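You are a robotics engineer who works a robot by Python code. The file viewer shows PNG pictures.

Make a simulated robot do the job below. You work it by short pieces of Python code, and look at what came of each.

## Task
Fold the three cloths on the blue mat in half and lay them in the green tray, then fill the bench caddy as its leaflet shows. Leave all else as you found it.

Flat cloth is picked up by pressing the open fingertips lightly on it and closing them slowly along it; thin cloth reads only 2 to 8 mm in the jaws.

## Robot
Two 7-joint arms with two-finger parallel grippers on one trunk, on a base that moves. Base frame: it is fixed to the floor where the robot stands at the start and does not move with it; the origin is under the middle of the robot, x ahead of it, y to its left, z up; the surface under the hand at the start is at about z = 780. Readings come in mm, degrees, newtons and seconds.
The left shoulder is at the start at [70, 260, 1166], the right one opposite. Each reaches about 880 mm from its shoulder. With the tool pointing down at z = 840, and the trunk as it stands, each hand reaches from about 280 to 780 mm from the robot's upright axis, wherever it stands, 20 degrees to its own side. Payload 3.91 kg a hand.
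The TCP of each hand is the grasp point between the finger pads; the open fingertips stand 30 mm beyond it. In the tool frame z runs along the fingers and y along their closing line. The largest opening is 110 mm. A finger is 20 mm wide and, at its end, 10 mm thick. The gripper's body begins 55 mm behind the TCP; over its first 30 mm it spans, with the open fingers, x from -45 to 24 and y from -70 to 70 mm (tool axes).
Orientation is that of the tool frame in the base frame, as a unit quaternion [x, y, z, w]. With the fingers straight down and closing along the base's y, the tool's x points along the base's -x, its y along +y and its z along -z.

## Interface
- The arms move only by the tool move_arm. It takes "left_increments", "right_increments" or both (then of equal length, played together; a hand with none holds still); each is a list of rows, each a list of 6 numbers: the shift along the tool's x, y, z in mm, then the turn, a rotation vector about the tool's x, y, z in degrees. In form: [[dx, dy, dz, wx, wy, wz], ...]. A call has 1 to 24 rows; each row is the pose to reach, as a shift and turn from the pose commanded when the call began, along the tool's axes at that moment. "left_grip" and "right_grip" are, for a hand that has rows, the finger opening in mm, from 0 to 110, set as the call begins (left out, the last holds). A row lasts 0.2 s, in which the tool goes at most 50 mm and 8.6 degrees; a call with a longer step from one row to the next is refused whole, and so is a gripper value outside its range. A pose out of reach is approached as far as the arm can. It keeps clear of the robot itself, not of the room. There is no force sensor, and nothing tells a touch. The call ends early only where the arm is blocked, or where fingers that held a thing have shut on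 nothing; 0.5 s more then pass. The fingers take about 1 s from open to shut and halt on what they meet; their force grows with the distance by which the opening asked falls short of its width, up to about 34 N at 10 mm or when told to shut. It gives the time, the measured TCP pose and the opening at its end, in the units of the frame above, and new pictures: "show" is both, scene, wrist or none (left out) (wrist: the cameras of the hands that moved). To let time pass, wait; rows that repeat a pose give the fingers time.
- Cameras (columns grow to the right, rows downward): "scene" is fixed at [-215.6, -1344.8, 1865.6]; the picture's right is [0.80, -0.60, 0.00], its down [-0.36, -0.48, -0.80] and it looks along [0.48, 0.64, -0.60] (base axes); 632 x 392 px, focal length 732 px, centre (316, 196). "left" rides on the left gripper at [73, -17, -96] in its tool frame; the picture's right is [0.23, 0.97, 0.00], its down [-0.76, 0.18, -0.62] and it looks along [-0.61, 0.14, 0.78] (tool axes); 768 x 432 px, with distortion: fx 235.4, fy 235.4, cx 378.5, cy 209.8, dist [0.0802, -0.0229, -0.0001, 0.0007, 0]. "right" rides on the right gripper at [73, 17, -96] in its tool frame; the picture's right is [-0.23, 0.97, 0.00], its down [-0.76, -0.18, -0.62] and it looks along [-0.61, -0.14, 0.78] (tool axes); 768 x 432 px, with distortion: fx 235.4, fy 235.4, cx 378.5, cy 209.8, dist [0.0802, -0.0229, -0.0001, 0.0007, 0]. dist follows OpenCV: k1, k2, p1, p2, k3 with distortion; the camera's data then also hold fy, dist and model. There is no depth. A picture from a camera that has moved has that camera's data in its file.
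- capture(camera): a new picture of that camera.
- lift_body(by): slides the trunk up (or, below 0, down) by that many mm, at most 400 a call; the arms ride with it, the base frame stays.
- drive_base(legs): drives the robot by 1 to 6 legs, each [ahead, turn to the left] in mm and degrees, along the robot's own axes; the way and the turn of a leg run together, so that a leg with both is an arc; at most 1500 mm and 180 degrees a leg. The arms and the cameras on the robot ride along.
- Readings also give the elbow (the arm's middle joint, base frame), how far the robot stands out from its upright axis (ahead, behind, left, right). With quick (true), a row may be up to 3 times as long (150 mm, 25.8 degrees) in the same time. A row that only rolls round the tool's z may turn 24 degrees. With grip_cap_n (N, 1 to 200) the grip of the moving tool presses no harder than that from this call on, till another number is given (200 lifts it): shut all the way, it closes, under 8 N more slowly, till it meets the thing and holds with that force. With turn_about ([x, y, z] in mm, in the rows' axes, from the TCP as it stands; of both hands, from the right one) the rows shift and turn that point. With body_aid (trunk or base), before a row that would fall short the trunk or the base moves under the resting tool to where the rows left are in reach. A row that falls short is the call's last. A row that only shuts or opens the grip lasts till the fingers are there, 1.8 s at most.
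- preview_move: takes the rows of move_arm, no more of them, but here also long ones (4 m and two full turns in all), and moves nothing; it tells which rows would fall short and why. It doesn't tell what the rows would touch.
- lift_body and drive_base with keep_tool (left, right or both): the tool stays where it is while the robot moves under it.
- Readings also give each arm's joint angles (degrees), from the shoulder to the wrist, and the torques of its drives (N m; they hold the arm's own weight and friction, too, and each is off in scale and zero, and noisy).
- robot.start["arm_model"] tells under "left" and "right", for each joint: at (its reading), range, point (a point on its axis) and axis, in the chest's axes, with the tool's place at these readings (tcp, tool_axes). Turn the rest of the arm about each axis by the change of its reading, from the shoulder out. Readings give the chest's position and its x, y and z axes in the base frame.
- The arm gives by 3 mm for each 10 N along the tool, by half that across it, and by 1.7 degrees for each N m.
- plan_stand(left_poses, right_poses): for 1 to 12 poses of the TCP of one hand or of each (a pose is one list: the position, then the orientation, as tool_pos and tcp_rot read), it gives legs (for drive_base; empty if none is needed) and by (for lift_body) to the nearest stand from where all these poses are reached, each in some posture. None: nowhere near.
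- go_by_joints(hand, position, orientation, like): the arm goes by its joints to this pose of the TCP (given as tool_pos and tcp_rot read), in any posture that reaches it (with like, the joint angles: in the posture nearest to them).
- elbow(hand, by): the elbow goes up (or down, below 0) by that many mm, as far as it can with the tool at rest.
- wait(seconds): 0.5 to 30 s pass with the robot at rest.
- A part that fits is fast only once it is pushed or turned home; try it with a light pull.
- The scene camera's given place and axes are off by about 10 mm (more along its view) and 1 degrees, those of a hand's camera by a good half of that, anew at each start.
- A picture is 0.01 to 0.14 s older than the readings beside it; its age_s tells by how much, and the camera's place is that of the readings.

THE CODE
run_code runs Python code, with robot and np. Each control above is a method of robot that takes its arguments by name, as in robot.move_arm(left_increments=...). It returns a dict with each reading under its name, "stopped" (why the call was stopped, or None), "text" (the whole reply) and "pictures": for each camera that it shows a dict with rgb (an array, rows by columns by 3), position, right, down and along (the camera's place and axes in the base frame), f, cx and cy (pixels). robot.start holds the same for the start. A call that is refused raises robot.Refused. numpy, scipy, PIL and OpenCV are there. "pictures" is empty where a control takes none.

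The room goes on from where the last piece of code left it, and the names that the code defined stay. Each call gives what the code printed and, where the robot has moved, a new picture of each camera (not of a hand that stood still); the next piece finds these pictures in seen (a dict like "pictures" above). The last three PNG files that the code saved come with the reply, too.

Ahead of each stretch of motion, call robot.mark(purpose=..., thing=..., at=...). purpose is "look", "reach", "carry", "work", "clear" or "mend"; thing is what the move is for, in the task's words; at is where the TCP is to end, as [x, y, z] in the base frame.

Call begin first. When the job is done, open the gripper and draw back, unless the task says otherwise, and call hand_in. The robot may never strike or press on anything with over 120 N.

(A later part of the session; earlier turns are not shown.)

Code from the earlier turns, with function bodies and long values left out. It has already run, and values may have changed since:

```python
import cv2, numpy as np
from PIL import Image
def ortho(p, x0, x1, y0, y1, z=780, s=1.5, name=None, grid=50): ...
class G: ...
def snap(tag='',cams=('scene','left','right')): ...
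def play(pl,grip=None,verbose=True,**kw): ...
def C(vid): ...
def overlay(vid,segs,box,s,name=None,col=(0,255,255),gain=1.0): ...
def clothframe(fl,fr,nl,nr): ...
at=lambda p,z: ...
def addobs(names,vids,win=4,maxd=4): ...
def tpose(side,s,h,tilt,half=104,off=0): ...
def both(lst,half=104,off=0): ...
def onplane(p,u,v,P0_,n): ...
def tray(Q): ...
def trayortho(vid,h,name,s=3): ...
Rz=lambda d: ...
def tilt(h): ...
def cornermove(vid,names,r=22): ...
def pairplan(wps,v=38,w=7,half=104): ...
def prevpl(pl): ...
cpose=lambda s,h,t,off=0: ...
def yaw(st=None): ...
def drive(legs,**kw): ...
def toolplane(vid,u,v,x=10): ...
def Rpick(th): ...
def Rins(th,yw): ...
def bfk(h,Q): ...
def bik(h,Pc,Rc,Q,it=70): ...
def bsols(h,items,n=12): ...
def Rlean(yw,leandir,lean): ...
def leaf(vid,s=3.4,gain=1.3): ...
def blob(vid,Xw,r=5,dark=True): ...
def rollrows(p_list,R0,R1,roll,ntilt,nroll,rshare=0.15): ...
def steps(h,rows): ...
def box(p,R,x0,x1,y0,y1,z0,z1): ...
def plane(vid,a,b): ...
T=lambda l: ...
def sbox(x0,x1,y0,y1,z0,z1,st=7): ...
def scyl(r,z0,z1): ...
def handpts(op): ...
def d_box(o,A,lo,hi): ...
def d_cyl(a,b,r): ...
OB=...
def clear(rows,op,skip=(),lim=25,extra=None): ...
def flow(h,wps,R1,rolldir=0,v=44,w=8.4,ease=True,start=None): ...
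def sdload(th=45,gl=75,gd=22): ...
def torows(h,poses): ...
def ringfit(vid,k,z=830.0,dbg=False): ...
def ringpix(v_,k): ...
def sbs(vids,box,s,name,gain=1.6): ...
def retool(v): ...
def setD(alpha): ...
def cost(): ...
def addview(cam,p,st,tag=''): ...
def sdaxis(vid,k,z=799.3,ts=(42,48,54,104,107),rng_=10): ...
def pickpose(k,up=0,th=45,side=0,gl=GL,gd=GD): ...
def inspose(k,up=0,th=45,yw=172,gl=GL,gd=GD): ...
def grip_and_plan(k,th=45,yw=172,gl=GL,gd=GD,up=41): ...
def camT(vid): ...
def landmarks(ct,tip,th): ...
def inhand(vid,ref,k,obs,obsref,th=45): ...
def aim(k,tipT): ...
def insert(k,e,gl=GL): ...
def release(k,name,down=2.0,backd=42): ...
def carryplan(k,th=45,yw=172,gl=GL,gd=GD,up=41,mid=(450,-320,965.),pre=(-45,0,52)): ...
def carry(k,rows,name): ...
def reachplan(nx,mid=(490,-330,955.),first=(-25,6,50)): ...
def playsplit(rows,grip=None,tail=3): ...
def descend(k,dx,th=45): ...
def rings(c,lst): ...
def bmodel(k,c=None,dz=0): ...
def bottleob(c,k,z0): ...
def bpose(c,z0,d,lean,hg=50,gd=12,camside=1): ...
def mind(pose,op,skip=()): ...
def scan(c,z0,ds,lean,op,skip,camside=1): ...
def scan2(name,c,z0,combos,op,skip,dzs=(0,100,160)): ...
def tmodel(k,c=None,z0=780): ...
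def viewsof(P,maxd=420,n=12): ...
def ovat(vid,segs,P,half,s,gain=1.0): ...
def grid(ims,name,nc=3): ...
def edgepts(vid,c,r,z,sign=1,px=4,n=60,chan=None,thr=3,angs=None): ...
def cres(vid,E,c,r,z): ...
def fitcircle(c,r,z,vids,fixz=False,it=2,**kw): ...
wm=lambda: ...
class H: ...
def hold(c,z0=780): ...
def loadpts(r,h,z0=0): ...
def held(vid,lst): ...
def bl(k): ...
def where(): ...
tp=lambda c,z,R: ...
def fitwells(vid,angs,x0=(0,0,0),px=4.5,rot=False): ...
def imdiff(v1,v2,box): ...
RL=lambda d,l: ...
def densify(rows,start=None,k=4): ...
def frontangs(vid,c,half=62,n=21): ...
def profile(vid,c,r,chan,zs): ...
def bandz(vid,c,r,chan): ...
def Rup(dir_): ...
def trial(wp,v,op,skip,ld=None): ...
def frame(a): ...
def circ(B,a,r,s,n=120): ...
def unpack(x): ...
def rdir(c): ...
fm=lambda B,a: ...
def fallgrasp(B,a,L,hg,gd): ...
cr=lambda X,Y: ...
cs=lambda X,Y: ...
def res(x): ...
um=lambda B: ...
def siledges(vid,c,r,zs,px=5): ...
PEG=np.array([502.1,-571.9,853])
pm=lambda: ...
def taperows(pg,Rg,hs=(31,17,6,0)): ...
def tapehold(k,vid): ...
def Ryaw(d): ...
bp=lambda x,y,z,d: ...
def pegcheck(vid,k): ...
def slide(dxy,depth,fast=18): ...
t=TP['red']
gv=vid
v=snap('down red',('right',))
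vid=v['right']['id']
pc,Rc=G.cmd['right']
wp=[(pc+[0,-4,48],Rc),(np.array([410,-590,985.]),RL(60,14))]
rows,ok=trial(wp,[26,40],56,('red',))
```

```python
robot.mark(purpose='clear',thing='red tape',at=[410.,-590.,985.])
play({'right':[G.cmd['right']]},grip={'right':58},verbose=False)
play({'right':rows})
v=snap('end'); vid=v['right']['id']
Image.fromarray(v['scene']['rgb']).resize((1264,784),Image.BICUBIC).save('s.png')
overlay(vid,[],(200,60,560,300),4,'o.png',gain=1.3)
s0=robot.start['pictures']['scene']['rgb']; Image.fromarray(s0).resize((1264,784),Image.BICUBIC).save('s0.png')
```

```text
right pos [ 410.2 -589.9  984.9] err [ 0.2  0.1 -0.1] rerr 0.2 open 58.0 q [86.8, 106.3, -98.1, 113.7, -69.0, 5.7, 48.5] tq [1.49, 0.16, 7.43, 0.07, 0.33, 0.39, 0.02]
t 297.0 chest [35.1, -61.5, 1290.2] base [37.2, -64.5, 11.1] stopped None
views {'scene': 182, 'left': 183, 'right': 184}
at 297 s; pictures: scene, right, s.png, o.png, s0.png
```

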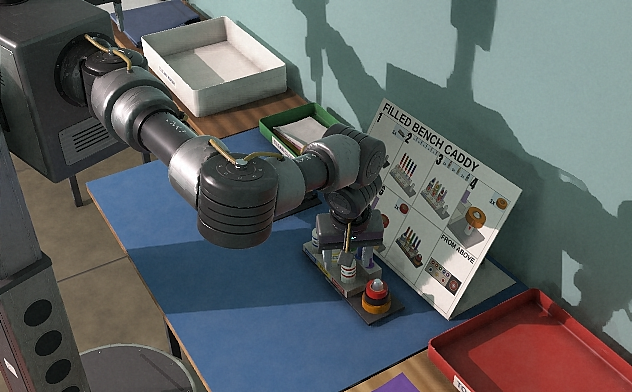

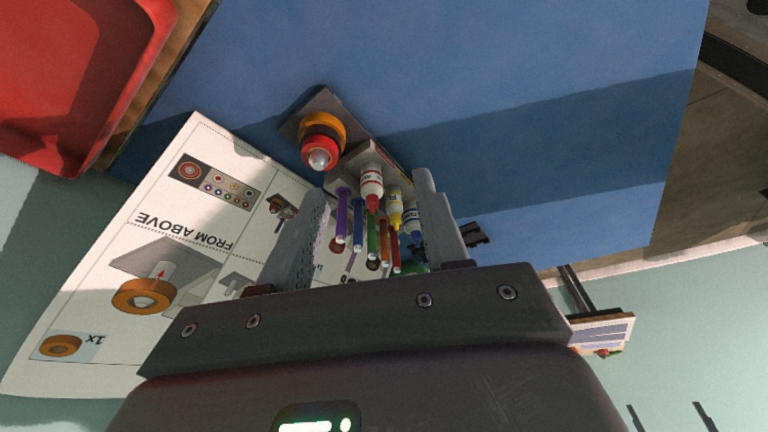

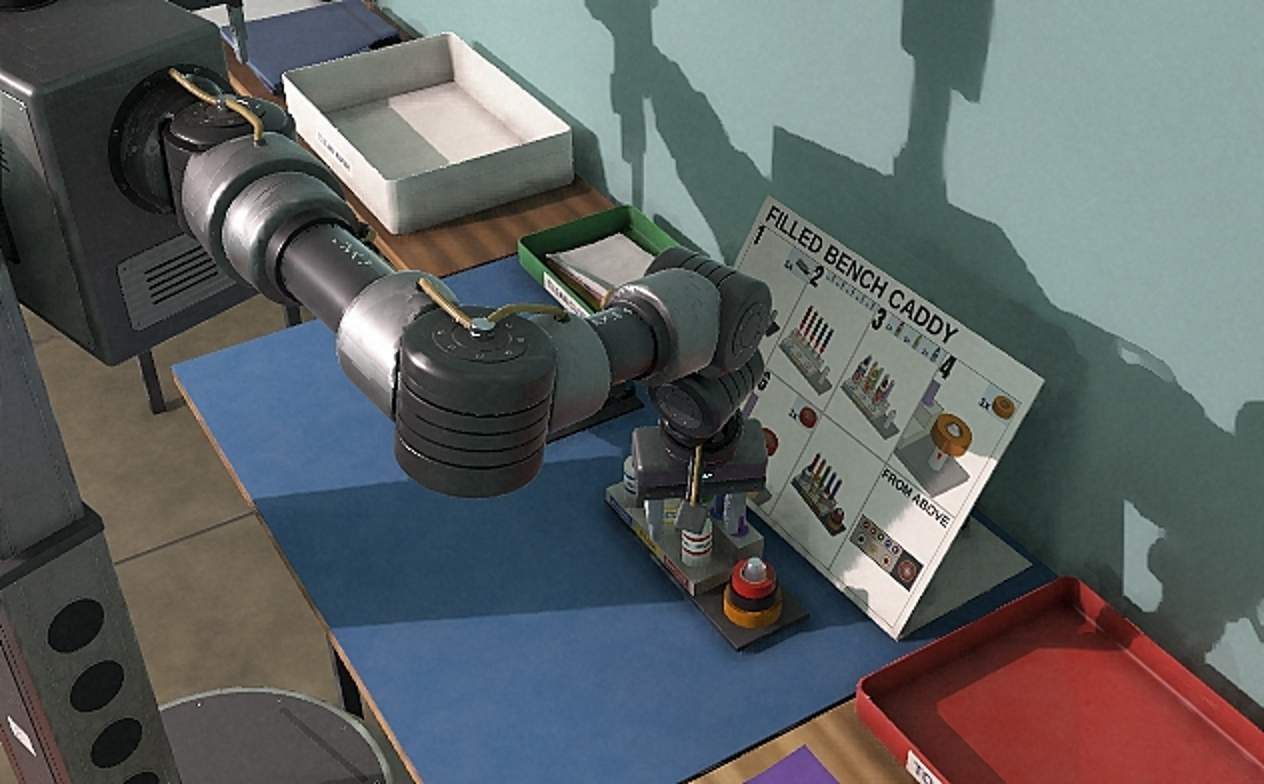

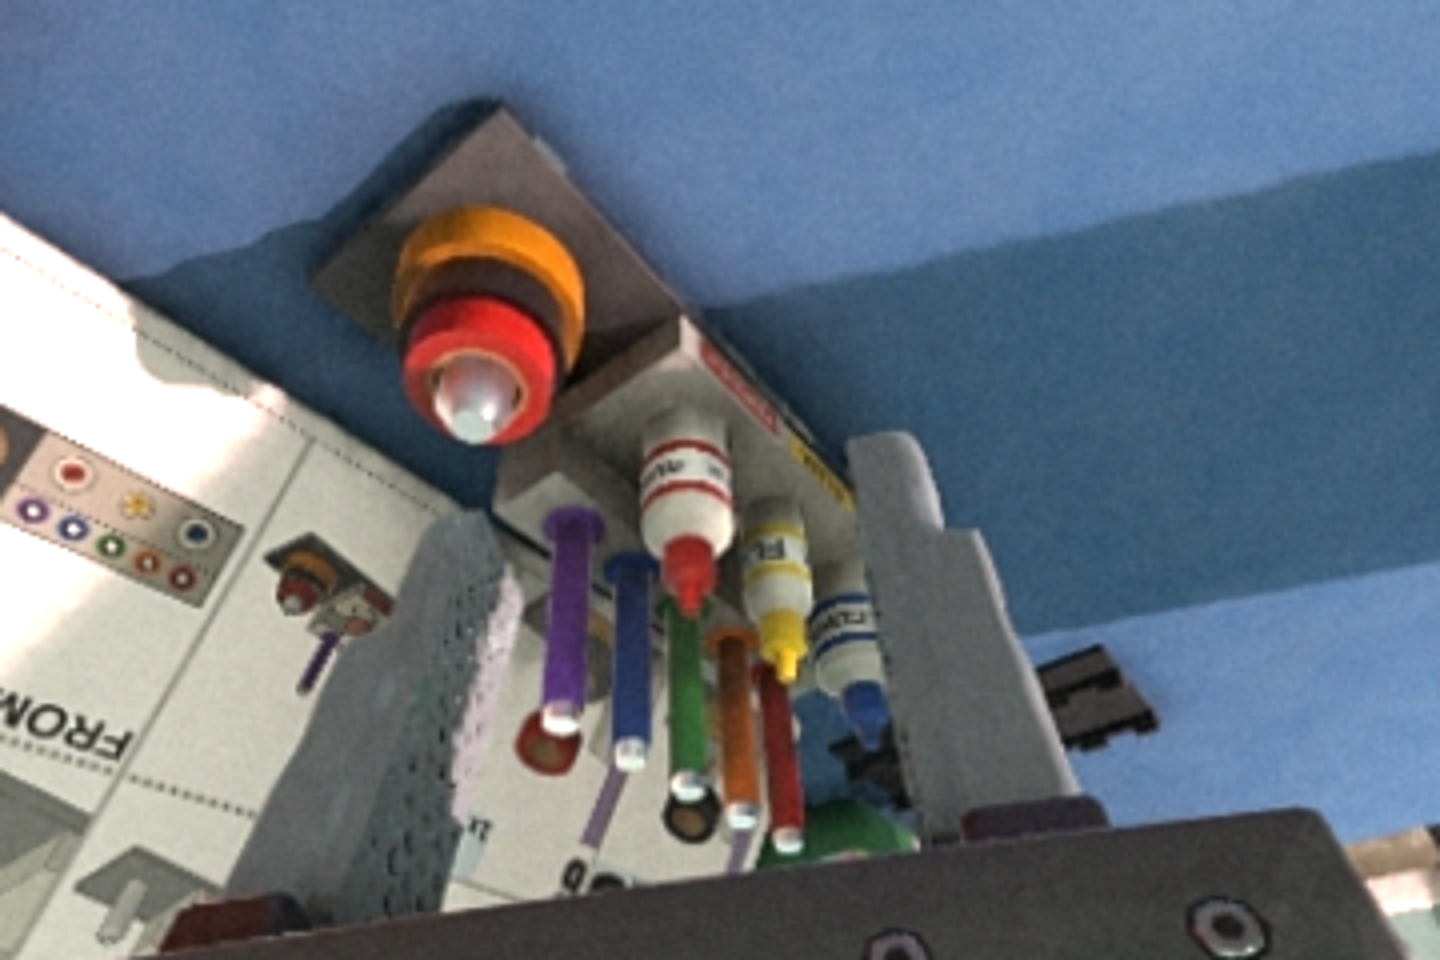

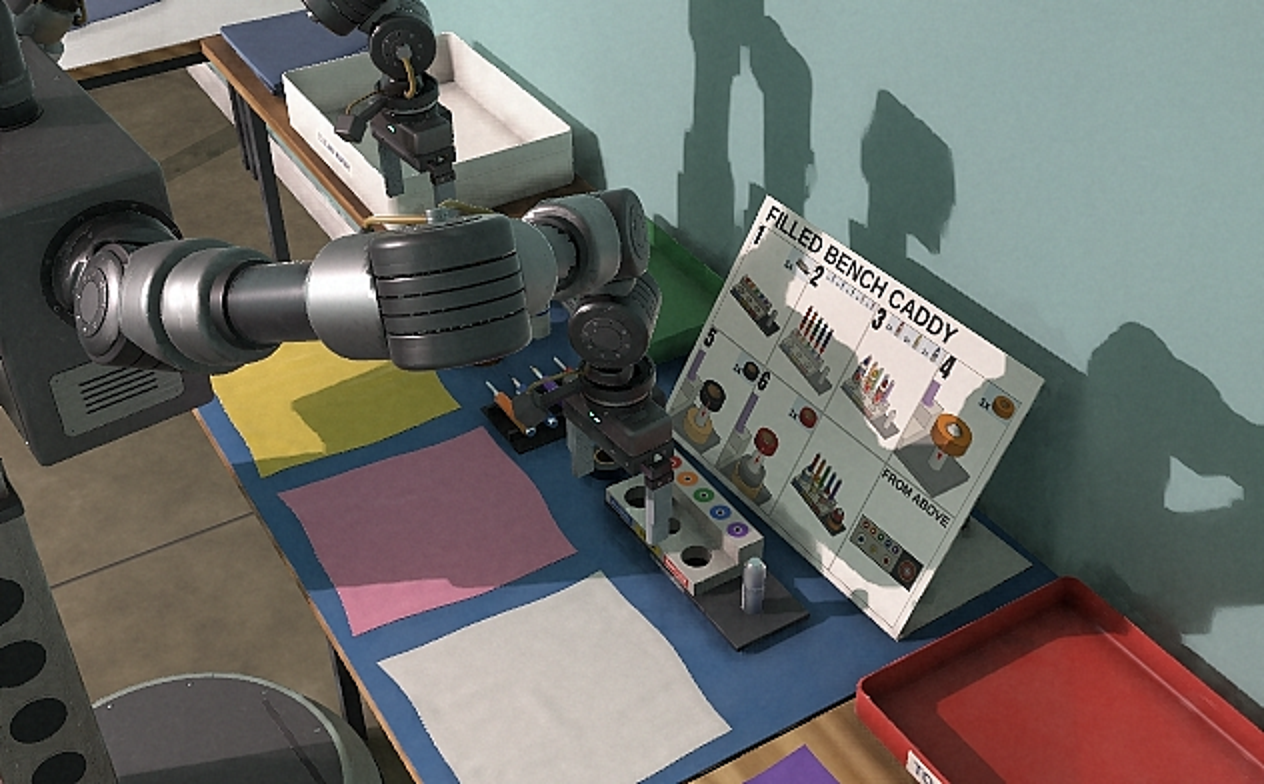

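Request:
hand_in()

```text
Handed in.
```

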